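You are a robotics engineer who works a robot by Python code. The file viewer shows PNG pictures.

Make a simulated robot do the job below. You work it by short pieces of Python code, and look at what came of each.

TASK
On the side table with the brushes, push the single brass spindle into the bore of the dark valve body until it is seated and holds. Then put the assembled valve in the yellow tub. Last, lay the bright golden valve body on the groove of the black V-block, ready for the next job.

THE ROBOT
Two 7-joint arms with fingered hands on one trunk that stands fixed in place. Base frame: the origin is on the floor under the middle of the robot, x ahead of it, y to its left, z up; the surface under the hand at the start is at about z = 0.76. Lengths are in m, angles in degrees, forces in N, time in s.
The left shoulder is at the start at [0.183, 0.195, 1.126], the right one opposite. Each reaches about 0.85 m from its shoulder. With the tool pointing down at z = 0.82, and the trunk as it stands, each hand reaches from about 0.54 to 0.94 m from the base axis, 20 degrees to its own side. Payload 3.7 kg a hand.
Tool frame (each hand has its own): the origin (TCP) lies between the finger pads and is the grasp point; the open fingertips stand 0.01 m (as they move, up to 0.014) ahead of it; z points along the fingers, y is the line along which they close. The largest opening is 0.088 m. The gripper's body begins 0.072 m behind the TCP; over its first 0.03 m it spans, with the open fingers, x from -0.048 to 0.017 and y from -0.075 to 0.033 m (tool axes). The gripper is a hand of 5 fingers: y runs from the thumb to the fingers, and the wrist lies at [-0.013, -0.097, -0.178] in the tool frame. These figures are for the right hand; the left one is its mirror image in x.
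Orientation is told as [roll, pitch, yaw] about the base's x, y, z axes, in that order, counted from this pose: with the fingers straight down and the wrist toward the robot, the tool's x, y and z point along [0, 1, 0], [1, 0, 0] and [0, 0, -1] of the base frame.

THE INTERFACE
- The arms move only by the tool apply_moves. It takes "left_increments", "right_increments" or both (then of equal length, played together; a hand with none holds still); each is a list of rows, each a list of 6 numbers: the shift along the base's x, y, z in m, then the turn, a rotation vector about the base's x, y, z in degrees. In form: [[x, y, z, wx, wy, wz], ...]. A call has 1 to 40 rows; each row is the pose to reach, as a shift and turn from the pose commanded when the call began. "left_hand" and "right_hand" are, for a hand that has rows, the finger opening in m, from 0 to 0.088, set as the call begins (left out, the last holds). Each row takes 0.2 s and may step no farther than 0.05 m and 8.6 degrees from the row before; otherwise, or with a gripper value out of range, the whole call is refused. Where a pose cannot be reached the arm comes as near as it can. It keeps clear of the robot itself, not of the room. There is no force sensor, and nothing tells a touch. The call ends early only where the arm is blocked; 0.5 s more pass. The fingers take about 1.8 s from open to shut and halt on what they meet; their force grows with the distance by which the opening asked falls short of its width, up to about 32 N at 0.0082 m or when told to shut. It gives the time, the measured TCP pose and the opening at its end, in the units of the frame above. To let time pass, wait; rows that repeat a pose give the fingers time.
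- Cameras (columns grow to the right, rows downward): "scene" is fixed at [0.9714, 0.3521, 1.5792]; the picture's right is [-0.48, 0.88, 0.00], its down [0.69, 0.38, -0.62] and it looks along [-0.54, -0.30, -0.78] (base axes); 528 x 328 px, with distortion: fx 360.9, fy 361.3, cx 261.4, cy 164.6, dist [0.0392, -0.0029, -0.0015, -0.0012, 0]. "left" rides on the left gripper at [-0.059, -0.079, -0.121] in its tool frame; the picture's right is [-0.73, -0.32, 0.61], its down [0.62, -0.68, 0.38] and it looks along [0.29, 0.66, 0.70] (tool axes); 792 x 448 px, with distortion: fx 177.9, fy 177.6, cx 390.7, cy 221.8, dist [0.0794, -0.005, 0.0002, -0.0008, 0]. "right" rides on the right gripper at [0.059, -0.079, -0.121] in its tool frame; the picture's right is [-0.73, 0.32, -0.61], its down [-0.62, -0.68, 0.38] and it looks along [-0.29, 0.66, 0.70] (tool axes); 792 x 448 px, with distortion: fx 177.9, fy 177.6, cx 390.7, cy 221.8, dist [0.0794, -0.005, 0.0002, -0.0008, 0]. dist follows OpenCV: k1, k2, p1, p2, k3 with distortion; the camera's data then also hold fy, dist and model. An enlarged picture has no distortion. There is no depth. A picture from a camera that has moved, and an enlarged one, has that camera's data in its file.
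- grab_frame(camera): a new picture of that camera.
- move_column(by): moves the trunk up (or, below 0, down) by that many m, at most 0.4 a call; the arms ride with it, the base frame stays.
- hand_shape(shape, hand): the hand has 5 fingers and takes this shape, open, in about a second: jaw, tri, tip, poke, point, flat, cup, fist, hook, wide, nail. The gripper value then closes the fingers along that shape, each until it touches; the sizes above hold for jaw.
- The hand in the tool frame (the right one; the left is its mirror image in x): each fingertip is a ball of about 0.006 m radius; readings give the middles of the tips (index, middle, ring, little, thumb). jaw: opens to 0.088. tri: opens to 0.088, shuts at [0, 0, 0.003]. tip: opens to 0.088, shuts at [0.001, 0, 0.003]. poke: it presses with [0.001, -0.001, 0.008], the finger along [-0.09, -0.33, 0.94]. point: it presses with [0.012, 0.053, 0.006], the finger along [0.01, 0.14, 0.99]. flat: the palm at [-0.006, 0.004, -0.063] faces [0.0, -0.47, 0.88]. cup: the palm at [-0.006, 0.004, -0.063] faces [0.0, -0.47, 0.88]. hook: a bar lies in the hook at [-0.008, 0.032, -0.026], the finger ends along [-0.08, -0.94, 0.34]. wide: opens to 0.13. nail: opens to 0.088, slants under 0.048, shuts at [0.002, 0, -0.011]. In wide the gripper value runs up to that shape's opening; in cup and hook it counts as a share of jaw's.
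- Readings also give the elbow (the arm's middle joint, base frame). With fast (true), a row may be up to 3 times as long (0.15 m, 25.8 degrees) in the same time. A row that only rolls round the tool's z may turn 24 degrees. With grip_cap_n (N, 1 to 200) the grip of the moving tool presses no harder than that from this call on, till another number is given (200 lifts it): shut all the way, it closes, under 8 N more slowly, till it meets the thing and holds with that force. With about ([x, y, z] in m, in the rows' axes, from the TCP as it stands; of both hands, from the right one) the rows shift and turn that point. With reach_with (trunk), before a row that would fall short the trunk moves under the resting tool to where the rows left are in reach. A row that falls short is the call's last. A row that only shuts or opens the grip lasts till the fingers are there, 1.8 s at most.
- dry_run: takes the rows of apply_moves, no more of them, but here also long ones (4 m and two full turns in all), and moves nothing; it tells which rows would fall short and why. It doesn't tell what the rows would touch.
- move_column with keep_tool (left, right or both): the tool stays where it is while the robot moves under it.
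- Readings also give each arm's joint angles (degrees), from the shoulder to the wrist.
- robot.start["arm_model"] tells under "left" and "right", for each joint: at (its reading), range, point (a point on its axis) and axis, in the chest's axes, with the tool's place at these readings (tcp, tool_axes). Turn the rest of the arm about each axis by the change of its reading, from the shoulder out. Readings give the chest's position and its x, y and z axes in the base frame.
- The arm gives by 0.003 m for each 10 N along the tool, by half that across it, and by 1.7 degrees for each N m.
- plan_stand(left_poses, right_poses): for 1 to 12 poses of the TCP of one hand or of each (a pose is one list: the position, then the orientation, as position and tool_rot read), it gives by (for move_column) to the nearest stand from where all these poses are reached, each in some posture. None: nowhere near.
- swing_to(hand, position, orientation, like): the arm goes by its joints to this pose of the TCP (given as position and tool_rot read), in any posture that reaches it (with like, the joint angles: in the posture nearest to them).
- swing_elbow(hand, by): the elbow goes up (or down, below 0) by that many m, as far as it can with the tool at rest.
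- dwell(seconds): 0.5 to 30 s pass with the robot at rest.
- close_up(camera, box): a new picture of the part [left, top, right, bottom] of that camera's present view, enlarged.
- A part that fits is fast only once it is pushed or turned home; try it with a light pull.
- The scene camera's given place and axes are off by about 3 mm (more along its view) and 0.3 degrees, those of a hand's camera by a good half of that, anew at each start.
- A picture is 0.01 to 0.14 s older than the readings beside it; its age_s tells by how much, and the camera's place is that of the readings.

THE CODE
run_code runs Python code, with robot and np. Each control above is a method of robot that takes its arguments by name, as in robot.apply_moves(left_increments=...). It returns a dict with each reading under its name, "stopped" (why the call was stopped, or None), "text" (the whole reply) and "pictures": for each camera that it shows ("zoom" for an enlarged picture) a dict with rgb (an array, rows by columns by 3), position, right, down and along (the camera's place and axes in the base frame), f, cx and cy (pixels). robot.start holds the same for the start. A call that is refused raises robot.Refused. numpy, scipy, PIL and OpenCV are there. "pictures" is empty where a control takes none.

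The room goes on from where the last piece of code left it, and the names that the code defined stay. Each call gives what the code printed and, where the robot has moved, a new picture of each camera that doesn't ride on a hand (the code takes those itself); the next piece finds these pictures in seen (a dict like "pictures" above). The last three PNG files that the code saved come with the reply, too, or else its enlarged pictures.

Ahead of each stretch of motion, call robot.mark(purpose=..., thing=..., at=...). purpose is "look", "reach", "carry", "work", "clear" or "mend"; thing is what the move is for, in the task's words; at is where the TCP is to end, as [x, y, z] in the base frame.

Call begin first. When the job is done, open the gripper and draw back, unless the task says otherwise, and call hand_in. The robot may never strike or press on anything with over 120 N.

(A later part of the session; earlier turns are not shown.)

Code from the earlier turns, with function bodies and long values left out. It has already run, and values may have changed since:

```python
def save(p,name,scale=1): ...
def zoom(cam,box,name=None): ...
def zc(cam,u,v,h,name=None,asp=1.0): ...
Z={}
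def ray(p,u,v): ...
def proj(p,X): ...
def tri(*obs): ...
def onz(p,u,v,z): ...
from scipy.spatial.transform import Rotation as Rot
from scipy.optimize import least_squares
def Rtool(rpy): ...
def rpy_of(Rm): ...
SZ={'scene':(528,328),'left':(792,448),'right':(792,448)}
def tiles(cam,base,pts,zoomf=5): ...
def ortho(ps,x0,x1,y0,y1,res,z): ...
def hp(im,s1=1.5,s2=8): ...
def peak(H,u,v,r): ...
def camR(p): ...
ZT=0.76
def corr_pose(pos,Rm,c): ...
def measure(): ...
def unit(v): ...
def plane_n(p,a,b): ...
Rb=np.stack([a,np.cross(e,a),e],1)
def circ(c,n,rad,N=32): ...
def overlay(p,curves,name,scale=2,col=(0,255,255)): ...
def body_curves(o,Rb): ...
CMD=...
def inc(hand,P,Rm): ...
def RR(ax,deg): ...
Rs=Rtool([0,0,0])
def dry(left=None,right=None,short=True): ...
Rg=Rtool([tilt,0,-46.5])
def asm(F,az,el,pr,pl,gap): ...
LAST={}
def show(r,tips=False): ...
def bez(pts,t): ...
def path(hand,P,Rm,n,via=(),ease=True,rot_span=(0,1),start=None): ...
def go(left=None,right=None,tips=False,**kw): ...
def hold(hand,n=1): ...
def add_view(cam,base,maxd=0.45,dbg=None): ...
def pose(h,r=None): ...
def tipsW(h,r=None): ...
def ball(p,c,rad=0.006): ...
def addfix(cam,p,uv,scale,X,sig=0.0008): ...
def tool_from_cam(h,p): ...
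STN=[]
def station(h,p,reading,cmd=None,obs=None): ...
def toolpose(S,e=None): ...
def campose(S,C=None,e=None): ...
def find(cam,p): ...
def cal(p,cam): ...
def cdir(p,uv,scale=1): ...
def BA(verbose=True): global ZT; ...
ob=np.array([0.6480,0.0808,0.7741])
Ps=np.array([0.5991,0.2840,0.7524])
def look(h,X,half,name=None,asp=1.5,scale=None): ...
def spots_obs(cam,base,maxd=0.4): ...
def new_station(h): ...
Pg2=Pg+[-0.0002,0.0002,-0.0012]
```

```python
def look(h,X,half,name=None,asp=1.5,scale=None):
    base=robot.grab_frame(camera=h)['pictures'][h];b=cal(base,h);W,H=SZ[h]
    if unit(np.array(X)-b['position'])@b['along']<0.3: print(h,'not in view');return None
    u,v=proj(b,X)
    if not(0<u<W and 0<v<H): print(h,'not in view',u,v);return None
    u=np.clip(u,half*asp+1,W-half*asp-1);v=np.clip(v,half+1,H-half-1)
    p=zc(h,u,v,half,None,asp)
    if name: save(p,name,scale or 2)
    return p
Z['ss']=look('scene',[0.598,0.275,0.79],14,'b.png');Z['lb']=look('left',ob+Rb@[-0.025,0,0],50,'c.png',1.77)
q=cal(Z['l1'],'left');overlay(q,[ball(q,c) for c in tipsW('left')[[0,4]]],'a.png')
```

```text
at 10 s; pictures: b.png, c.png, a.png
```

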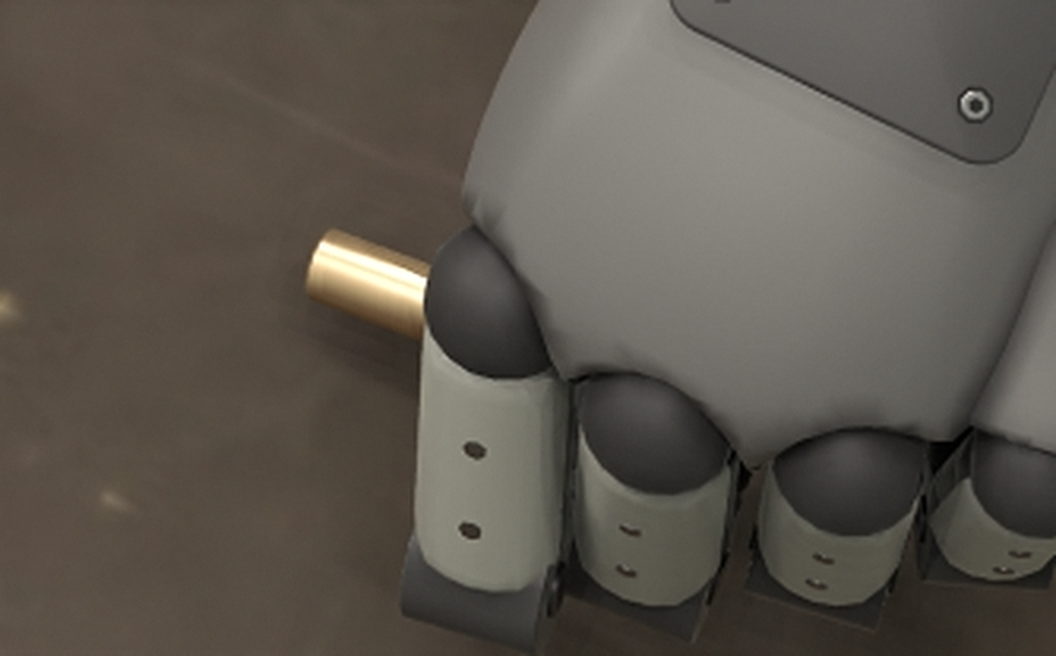

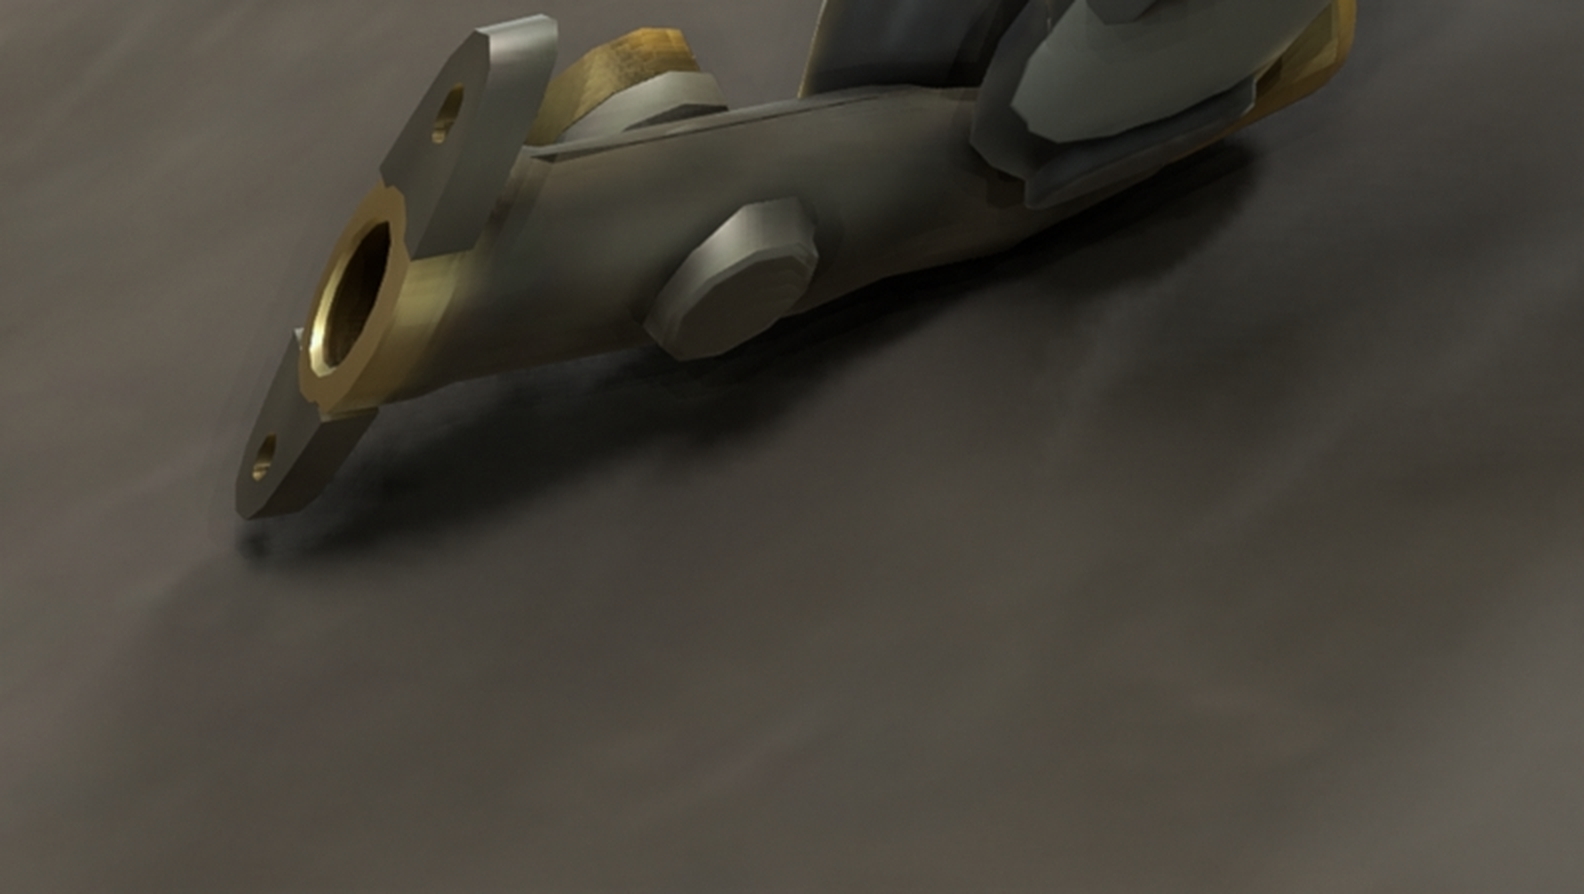

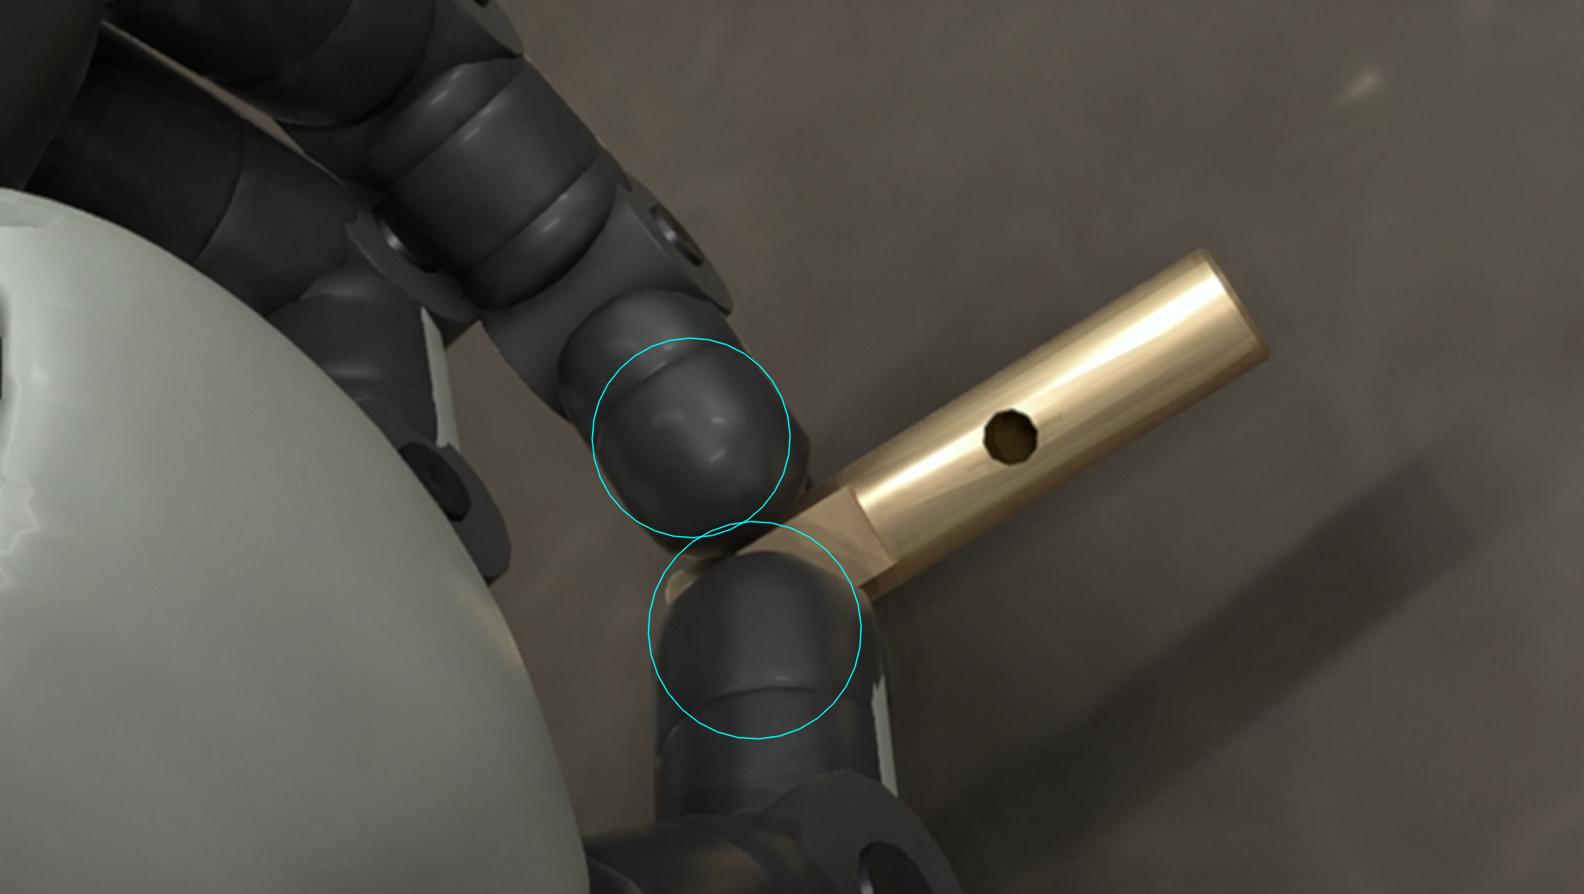

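```python
L=new_station('left');R=new_station('right');BA(False)
iL,iR=len(STN)-2,len(STN)-1
def px(uv,scale=2): return (uv[0]+0.5)/scale-0.5,(uv[1]+0.5)/scale-0.5
ql,qs=cal(Z['l1'],'left'),cal(Z['ss'],'scene')
tip,res=tri((ql,*px((1238,300))),(qs,*px((317,261))));print(tip,res)
n1=plane_n(ql,px((1238,300)),px((855,537)));n2=plane_n(qs,px((319,262)),px((425,303)))
ax=unit(np.cross(n1,n2));ax*=np.sign(ax[1])
P,Rm=toolpose(STN[iL]);print('tool',P,'tip in tool',Rm.T@(tip-P)*1000,'axis',Rm.T@ax,'pinch pt',Rm.T@(tip+ax*0.031-P)*1000,'tips',np.array(LAST['left_fingertips'])[[0,4]]*1000)
qr,qs,ql=cal(Z['r1'],'right'),cal(Z['s1'],'scene'),cal(Z['lb'],'left')
KP={'eu':[0,0,11.2],'el':[0,0,-11.2],'bore':[0,0,0],'boss':[-19.6,9.4,0],'tip':[-46.2,0,5.1]}
def fit_body(obs,o0,R0_,verbose=True):
    def f(x):
        Rm=Rot.from_rotvec(x[3:]).as_matrix()@R0_;return np.concatenate([(proj(q,o0+x[:3]+Rm@np.array(KP[k])/1000)-np.array(px(uv,s)))*((o0-q['position'])@q['along'])/q['f']*1000 for q,k,uv,s in obs])
    sol=least_squares(f,np.zeros(6),x_scale=1e-3)
    if verbose: print('res mm',sol.fun.round(2))
    return o0+sol.x[:3],Rot.from_rotvec(sol.x[3:]).as_matrix()@R0_
o2,R2=fit_body([(qr,'eu',(601,246),2),(qr,'el',(390,332),2),(qr,'bore',(490,294),2),(qr,'boss',(680,573),2),(qs,'eu',(609,397),2),(qs,'el',(644,533),2),(qs,'bore',(627,466),2),(ql,'eu',(448,115),2),(ql,'el',(264,457),2),(ql,'boss',(735,305),2)],ob,Rb)
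print(o2,R2,np.degrees(np.arctan2(R2[1,0],R2[0,0])),np.degrees(np.arcsin(R2[2,0])))
P,Rm=toolpose(STN[iR]);tw=P+np.array(LAST['right_fingertips'])[[0,1,4]]@Rm.T;print(P,CMD['right'][0],(tw-o2)@R2*1000,(tw[:,2]-ZT)*1000)
```

```text
left 13 spots
right 9 spots
[0.5981 0.251  0.7825] [0.1057 0.1057]
tool [0.5999 0.2838 0.7837] tip in tool [-32.7598  -1.8175   1.2201] axis [ 0.9803 -0.0093 -0.1974] pinch pt [-2.3714 -2.1051 -4.9002] tips [[ -2.6   4.5 -10.8]
 [ -2.5 -10.1 -12.3]]
res mm [-0.1   0.06 -0.02  0.15 -0.03 -0.08 -0.27 -0.24  0.02 -0.09 -0.1   0.
 -0.08 -0.11  0.01 -0.12  0.18  0.17 -0.02 -0.02]
[0.6433 0.086  0.7759] [[ 0.5613 -0.7997 -0.2131]
 [ 0.7512  0.6004 -0.2743]
 [ 0.3473 -0.0061  0.9377]] 53.23384130353132 20.322011744070927
[0.6225 0.0564 0.7738] [0.6227 0.0571 0.7691] [[-29.4253  -6.3879   6.3854]
 [-43.172   -7.0711   9.6246]
 [-35.5801   3.2754   9.5081]] [13.0301 11.2977 13.7617]
at 10 s; pictures: 208_zoom.png, 209_zoom.png, 210_zoom.png
```

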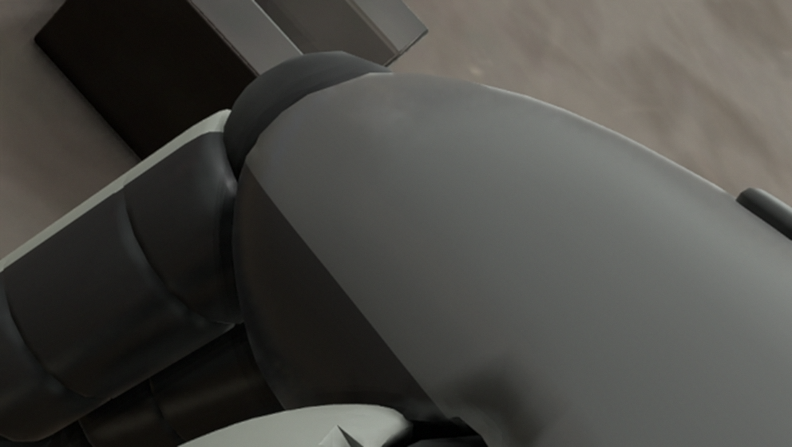

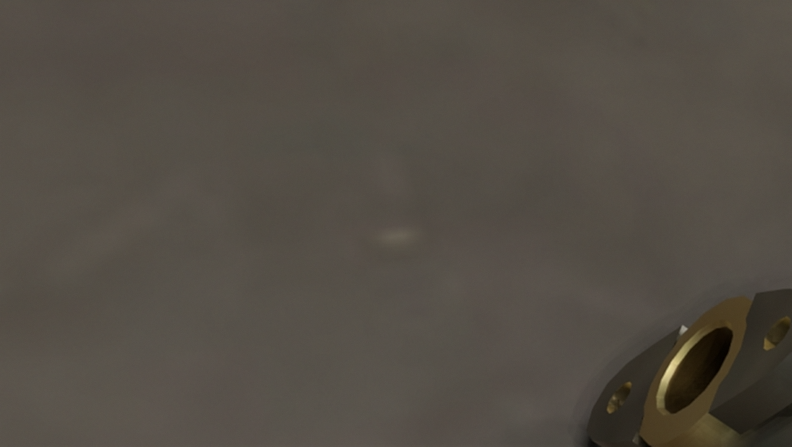

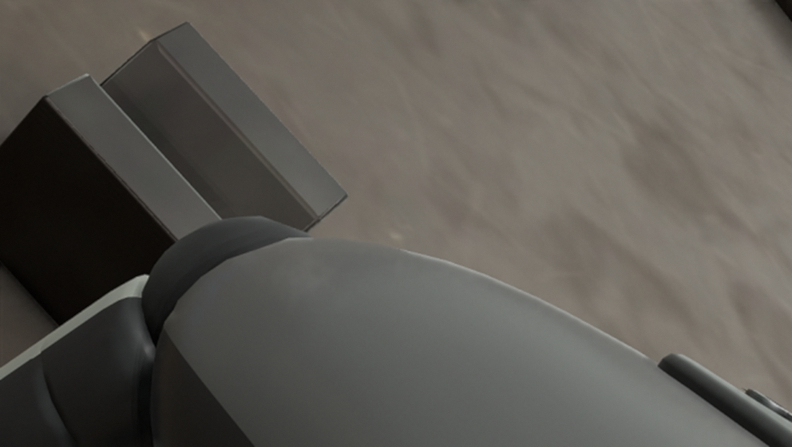

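```python
Rt=Rtool([0,0,4]);preR=np.array([0.634,0.071,0.807])
robot.mark(purpose='mend',thing='dark valve body',at=[float(x) for x in preR])
P0=CMD['right'][0]
pr=path('right',preR,Rt,10,via=[P0+[0,0,0.04]],rot_span=(0.22,1))
dry(right=pr)
r=go(right=pr,right_hand=0.045,tips=True)
r=robot.hand_shape(shape='tip',hand='right');show(r,True)
```

```text
every row is in reach
t 12.8 stopped None
left [0.6011, 0.2839, 0.7842] [0.1, 0.1, 0.0] w 0.0015 err mm [ 2.  -0.1 -0.2] j [35.5, 53.6, -20.9, 119.5, 31.9, -69.7, 38.2]
  tips [[-0.0026, 0.0045, -0.0108], [0.0067, -0.0017, -0.0474], [0.0217, -0.0047, -0.054], [0.0311, -0.0055, -0.0583], [-0.0025, -0.0101, -0.0123]]
right [0.6325, 0.0706, 0.8077] [-0.2, 0.0, 3.9] w 0.0447 err mm [-1.5 -0.4  0.7] j [112.8, 12.0, -110.2, 100.8, -137.2, 72.6, -80.2]
  tips [[0.0069, 0.0283, 0.0036], [-0.0071, 0.0278, 0.0035], [-0.0205, -0.0058, -0.0468], [-0.0306, -0.0074, -0.0523], [-0.0003, -0.0306, 0.0019]]
t 13.8 stopped None
left [0.6011, 0.2839, 0.7841] [0.1, 0.1, 0.0] w 0.0015 err mm [ 2.  -0.1 -0.3] j [35.5, 53.6, -20.9, 119.5, 31.9, -69.7, 38.2]
  tips [[-0.0026, 0.0045, -0.0108], [0.0067, -0.0017, -0.0474], [0.0217, -0.0047, -0.054], [0.0311, -0.0055, -0.0583], [-0.0025, -0.0101, -0.0123]]
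right [0.6324, 0.0706, 0.8076] [-0.1, 0.0, 3.9] w 0.0809 err mm [-1.6 -0.4  0.6] j [112.8, 12.0, -110.2, 100.8, -137.2, 72.6, -80.1]
  tips [[-0.0002, 0.0475, 0.0034], [-0.007, -0.0031, -0.0358], [-0.0205, -0.0058, -0.0468], [-0.0306, -0.0074, -0.0523], [-0.0006, -0.0502, 0.0016]]
at 14 s; pictures: scene
```

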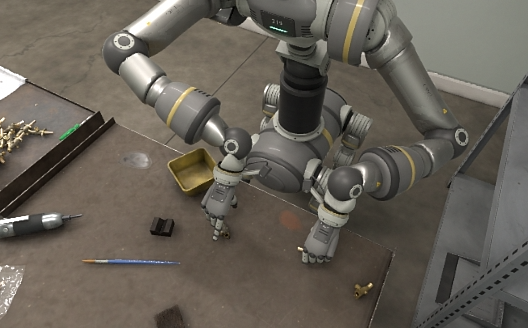

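```python
Z['l2']=look('left',[0.599,0.275,0.79],32,'a.png');Z['r2']=look('right',ob+Rb@[-0.02,0,0],26,'b.png');Z['s2']=look('scene',ob+Rb@[-0.02,0,0],14,'c.png')
```

```text
at 20 s; pictures: a.png, b.png, c.png
```

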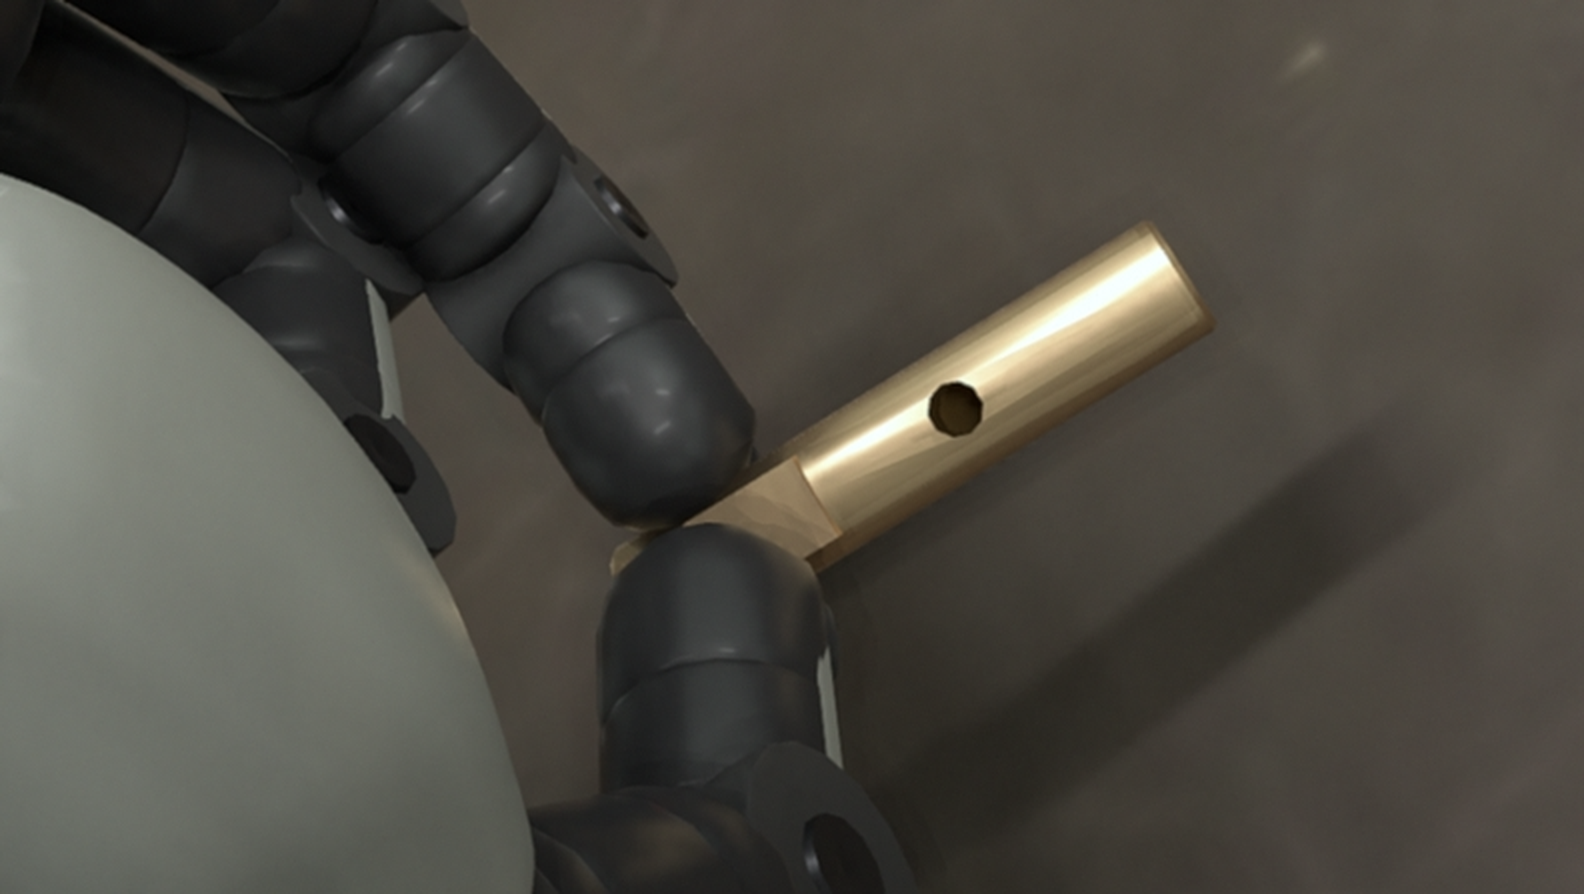

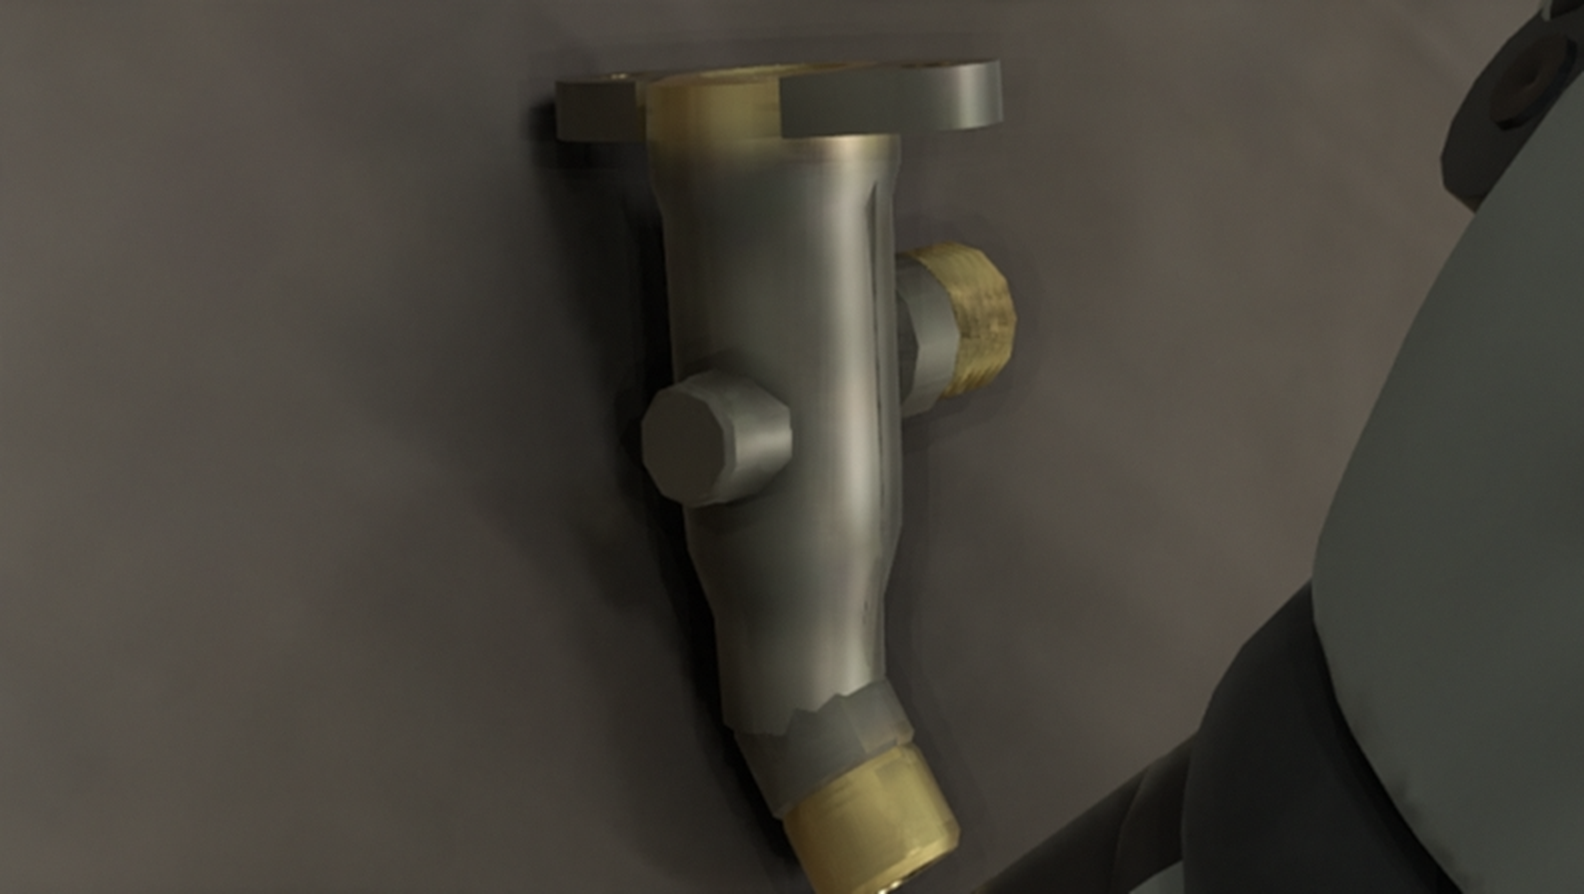

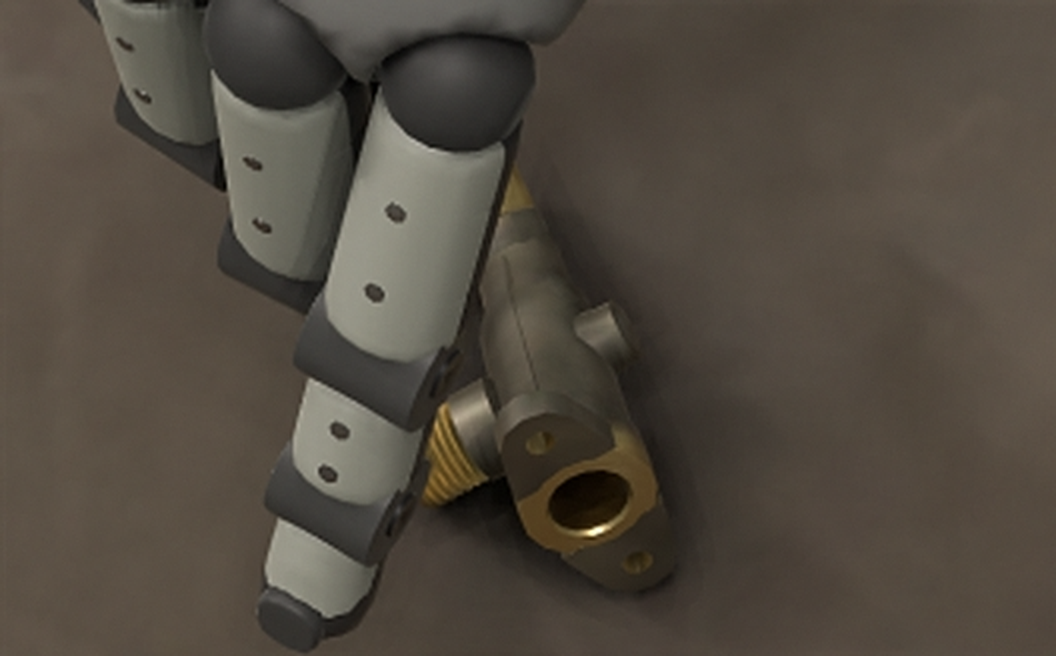

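```python
R=new_station('right');BA()
qr,qs=cal(Z['r2'],'right'),cal(Z['s2'],'scene')
print('boss',*tri((qr,*px((686,447))),(qs,*px((628,330)))))
ob3,Rb3=fit_body([(qr,'eu',(928,64),2),(qr,'el',(613,76),2),(qr,'bore',(768,71),2),(qr,'boss',(686,447),2),(qs,'eu',(540,440),2),(qs,'el',(638,561),2),(qs,'bore',(589,502),2),(qs,'boss',(628,330),2)],ob,Rb)
print(ob3,Rb3,np.degrees(np.arctan2(Rb3[1,0],Rb3[0,0])),np.degrees(np.arcsin(Rb3[2,0])))
def body_curves(o,Rb):
    X=[1,0,0];Y=[0,1,0]
    cs=[circ([0,0,0],X,4.5),circ([0,0,0],X,7.4),circ([0,0,11.2],X,1.3),circ([0,0,-11.2],X,1.3),circ([-8,0,0],X,6.6),circ([-25,0,0],X,6.3),circ([-35,0,0],X,4.8),np.array([[10,0,0],[-36,0,0]]),circ([-19.8,9.4,0],Y,3.1),circ([-17.3,-18,0],Y,4.2),circ([-17.3,-10.5,0],Y,4.7)]
    return [o+c@Rb.T/1000 for c in cs]
overlay(qr,body_curves(ob3,Rb3),'a.png');overlay(qs,body_curves(ob3,Rb3),'b.png',3)
```

```text
right 14 spots
scene [3.483  0.8352 5.0956] [-0.2516  0.0192 -0.3419] sd [0.74 0.64 1.03]
left [ 0.304  -0.2813 -1.8256] [-0.0123 -0.0323  0.0039] sd [0.41 0.35 0.55]
right [ 0.1848 -0.7164  1.3664] [-0.0105 -0.0894  0.0854] sd [0.28 0.32 0.47]
ZT 0.7586820240157974 0.0005548327902902374 rms [0.04 0.03 0.02 0.02 0.01 0.02 0.02 0.03 0.02 0.03 0.69 0.62 0.32 0.5
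 0.43 0.39 0.13 0.3 ]
right [0.623  0.0557 0.7705] [  9.97  -0.08 -46.45] cam/read/cmd minus true [array([ 0.5, -0.7, -0.5]), array([-0.8, -0. ,  1.8]), array([-0. ,  1.2, -0.9])]
left [0.5999 0.2838 0.7837] [ 0.02  0.05 -0.01] cam/read/cmd minus true [array([-0.9, -0.3,  0.6]), array([1.1, 0. , 0.4]), array([-0.8,  0.2,  0.7])]
right [0.6224 0.0563 0.7739] [ 10.13  -0.06 -46.41] cam/read/cmd minus true [array([ 0.2, -0.5,  1. ]), array([-0.2, -0.3,  0.4]), array([ 0.4,  0.8, -4.8])]
right [0.634  0.0711 0.8074] [-0.1  -0.06  3.93] cam/read/cmd minus true [array([ 0.5, -0. ,  0.5]), array([-1.6, -0.5,  0.2]), array([ 0. , -0.1, -0.4])]
boss [0.6287 0.0745 0.7709] [0.1913 0.1913]
res mm [-0.2   0.18  0.36  0.07 -0.04  0.07 -0.07 -0.33 -0.09  0.08  0.22 -0.01
  0.1  -0.07 -0.16 -0.06]
[0.6488 0.083  0.7737] [[ 0.6542 -0.7535  0.0655]
 [ 0.6973  0.5673 -0.4381]
 [ 0.2929  0.3323  0.8965]] 46.826272106062554 17.033952087795363
at 31 s; pictures: a.png, b.png
```

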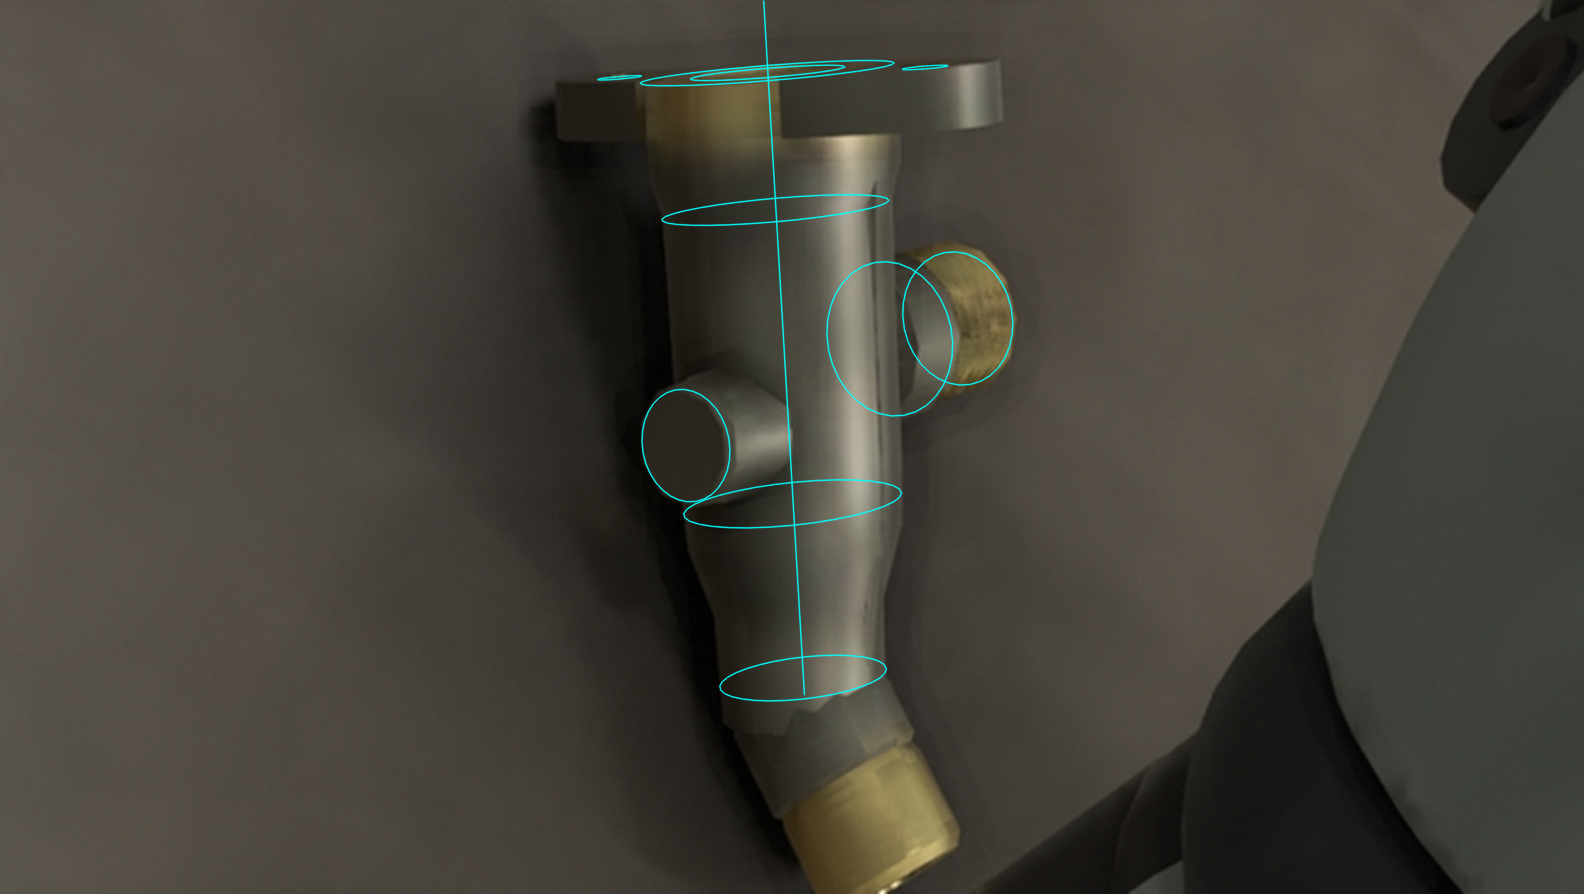

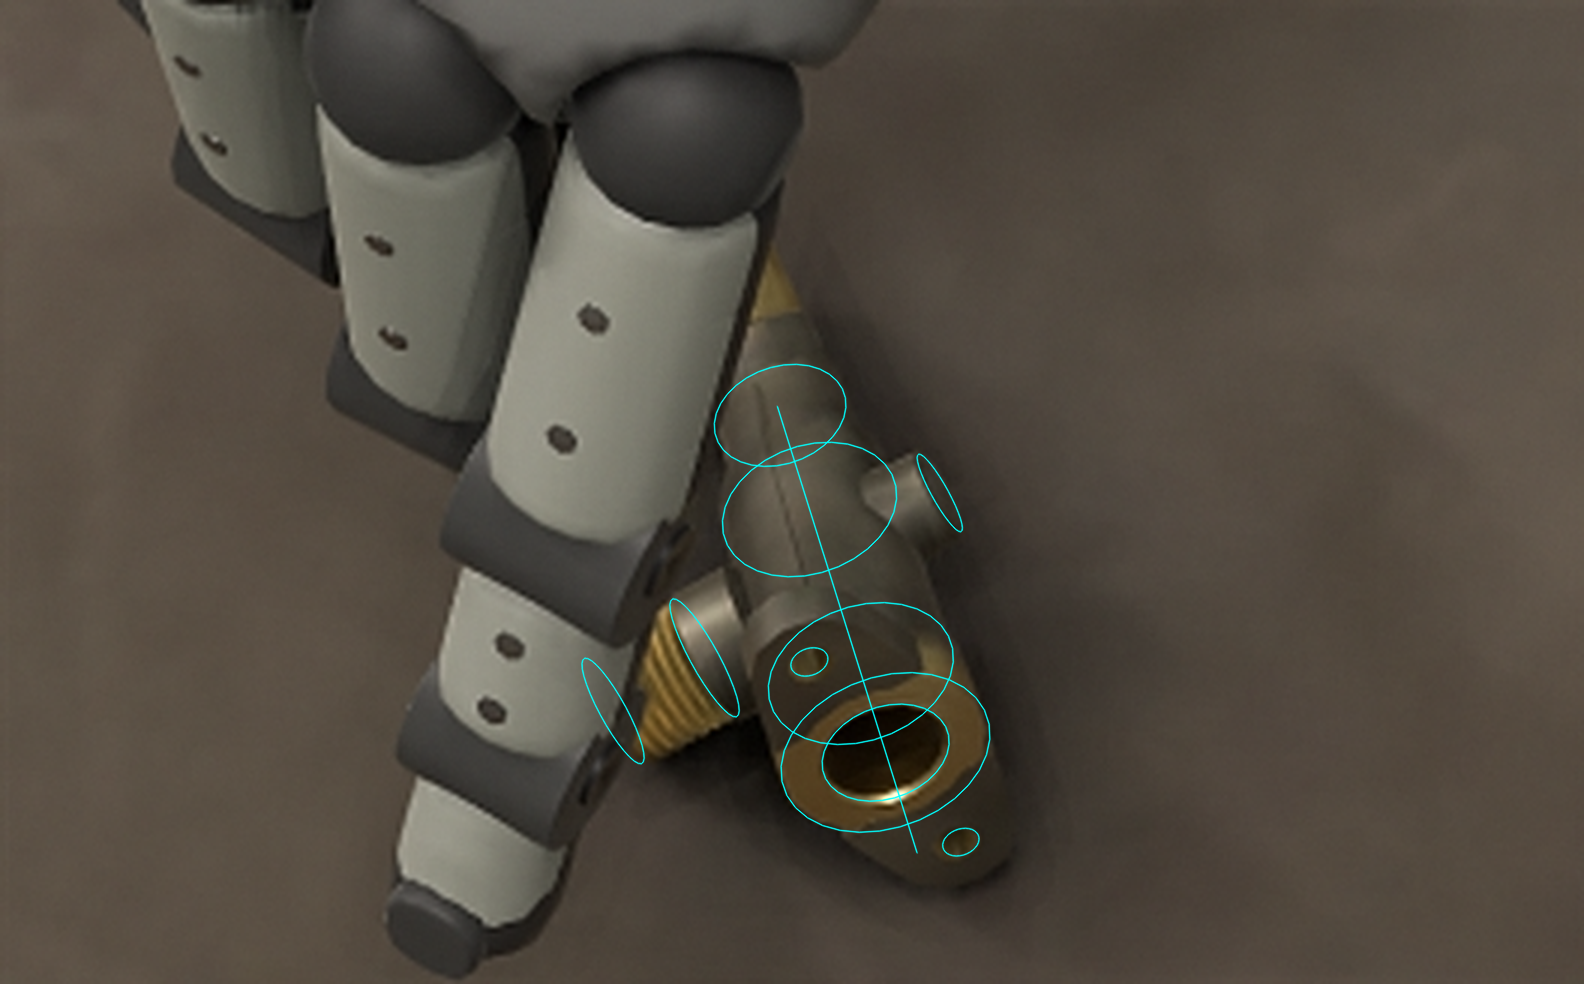

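```python
th=ob3+Rb3@np.array([-28.4,12.2,-0.7])/1000;ix=ob3+Rb3@np.array([-6.4,-13.4,-0.7])/1000
d=ix-th;yaw=np.degrees(np.arctan2(d[1],d[0]));print(th,ix,np.linalg.norm(d),yaw,(th[2]-ZT)*1000,(ix[2]-ZT)*1000)
Rt=Rtool([0,1.5,yaw]);print(Rt[:,1])
Pt=(th+ix)/2-Rt@np.array([0.0,-0.0005,0.003])+[0,0,-0.0003]
robot.mark(purpose='reach',thing='dark valve body',at=[float(x) for x in Pt])
pr=path('right',Pt,Rt,7,via=[Pt+[0,0,0.02]],rot_span=(0,0.6))
r=go(right=pr,right_hand=0.038,tips=True)
Z['l2']=look('left',[0.599,0.275,0.79],32,'a.png');Z['r2']=look('right',ob3+Rb3@[-0.02,0,0],38,'b.png');Z['s2']=look('left',ob3+Rb3@[-0.02,0,0],50,'c.png',1.77)
```

```text
[0.621  0.0704 0.7688] [0.6546 0.0712 0.7668] 0.03375440711966367 1.390324139405973 10.1456481457477 8.082801743877654
[ 0.9994  0.0243 -0.0262]
t 33.0 stopped None
left [0.6011, 0.2839, 0.7841] [0.1, 0.1, 0.0] w 0.0015 err mm [ 2.  -0.1 -0.3] j [35.5, 53.6, -20.9, 119.5, 31.9, -69.7, 38.2]
  tips [[-0.0026, 0.0045, -0.0108], [0.0067, -0.0017, -0.0474], [0.0217, -0.0047, -0.054], [0.0311, -0.0055, -0.0583], [-0.0022, -0.0084, -0.0106]]
right [0.6386, 0.0698, 0.7717] [0.1, 1.3, 1.3] w 0.0377 err mm [ 0.2 -1.   1.2] j [108.8, 10.3, -111.6, 95.5, -138.7, 70.9, -78.8]
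  tips [[0.0003, 0.0246, 0.0031], [-0.0084, -0.0025, -0.0393], [-0.0209, -0.0056, -0.0462], [-0.0306, -0.0074, -0.0523], [-0.0005, -0.0252, 0.0028]]
at 33 s; pictures: scene, a.png, b.png, c.png
```

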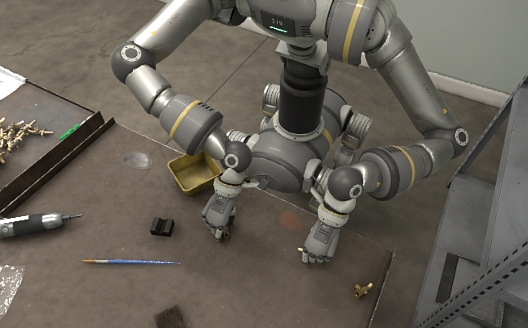

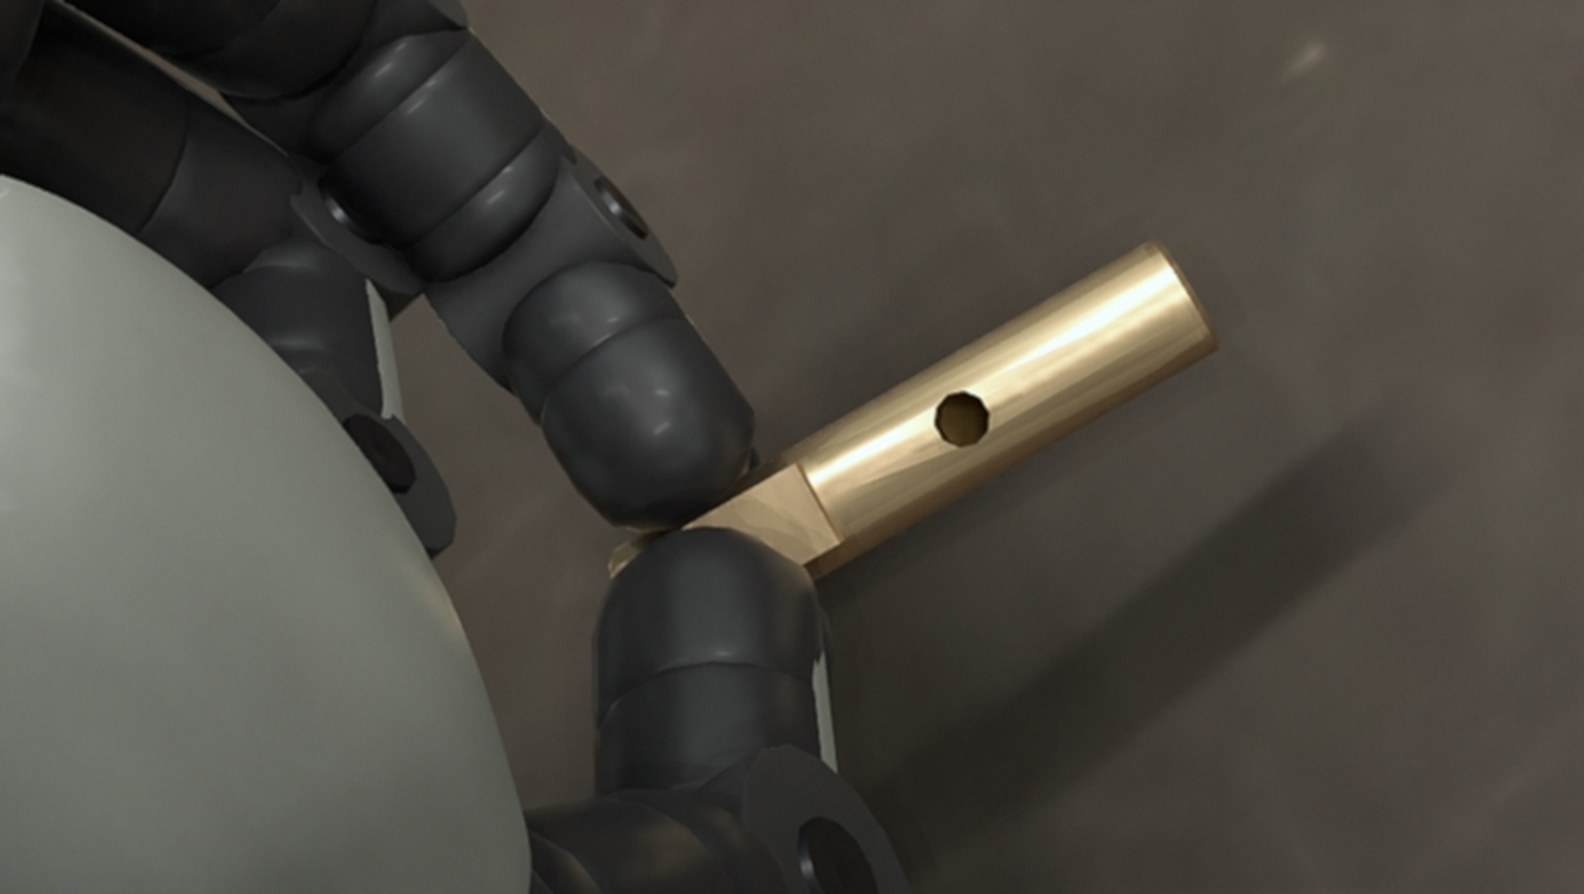

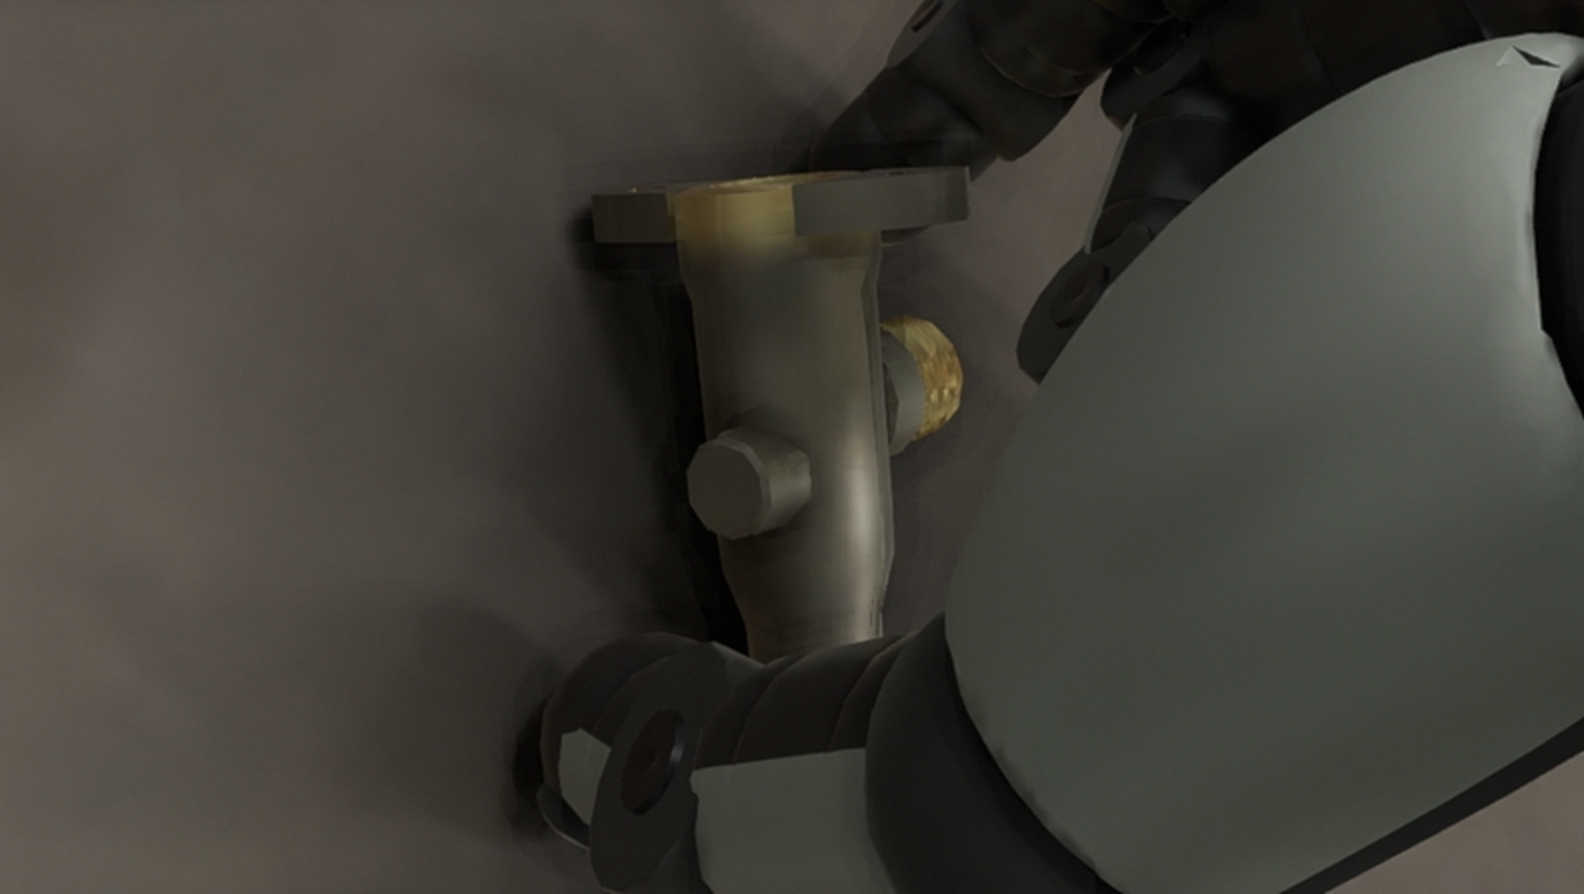

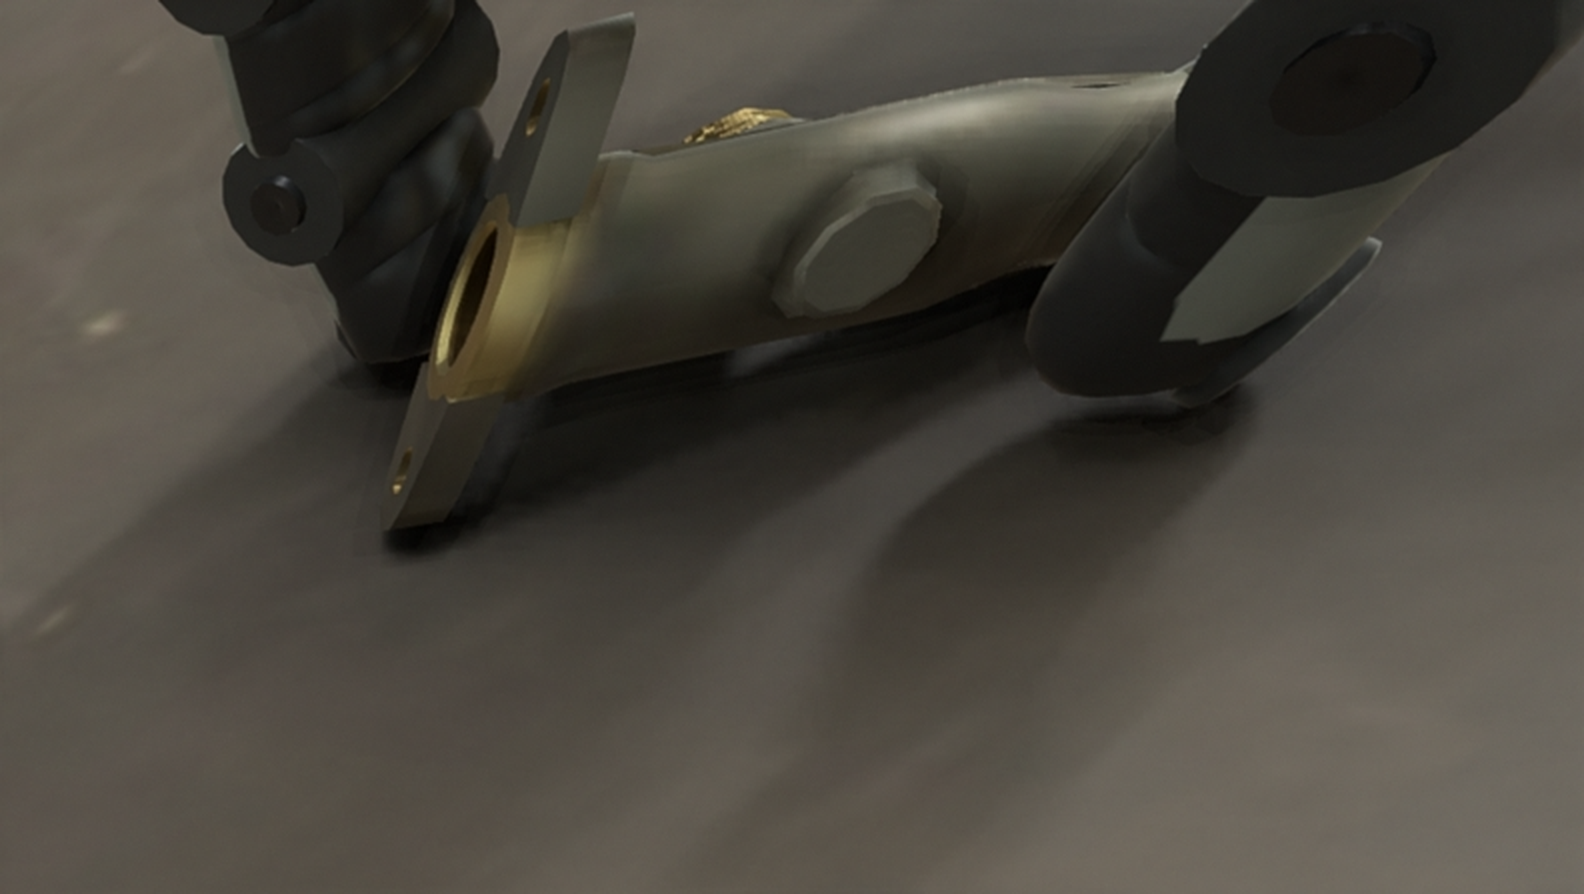

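```python
r=go(right=hold('right',4),right_hand=0.0,grip_cap_n=20,tips=True)
Z['l2']=look('left',[0.599,0.275,0.79],32,'a.png');Z['r2']=look('right',ob3+Rb3@[-0.02,0,0],38,'b.png');Z['s2']=look('left',ob3+Rb3@[-0.02,0,0],50,'c.png',1.77)
```

```text
t 35.3 stopped None
left [0.6011, 0.2839, 0.784] [0.1, 0.1, 0.0] w 0.0015 err mm [ 2.  -0.1 -0.4] j [35.5, 53.6, -20.9, 119.5, 31.9, -69.7, 38.2]
  tips [[-0.0026, 0.0045, -0.0108], [0.0067, -0.0017, -0.0474], [0.0217, -0.0047, -0.054], [0.0311, -0.0055, -0.0583], [-0.0022, -0.0084, -0.0106]]
right [0.6386, 0.0698, 0.7716] [0.1, 1.3, 1.3] w 0.009 err mm [ 0.2 -1.   1.1] j [108.8, 10.3, -111.6, 95.6, -138.7, 70.9, -78.8]
  tips [[0.0026, 0.0023, 0.0003], [-0.0071, -0.0021, -0.0468], [-0.0198, -0.0057, -0.0526], [-0.0299, -0.0068, -0.0577], [-0.0004, -0.0054, -0.0005]]
at 35 s; pictures: scene, a.png, b.png, c.png
```

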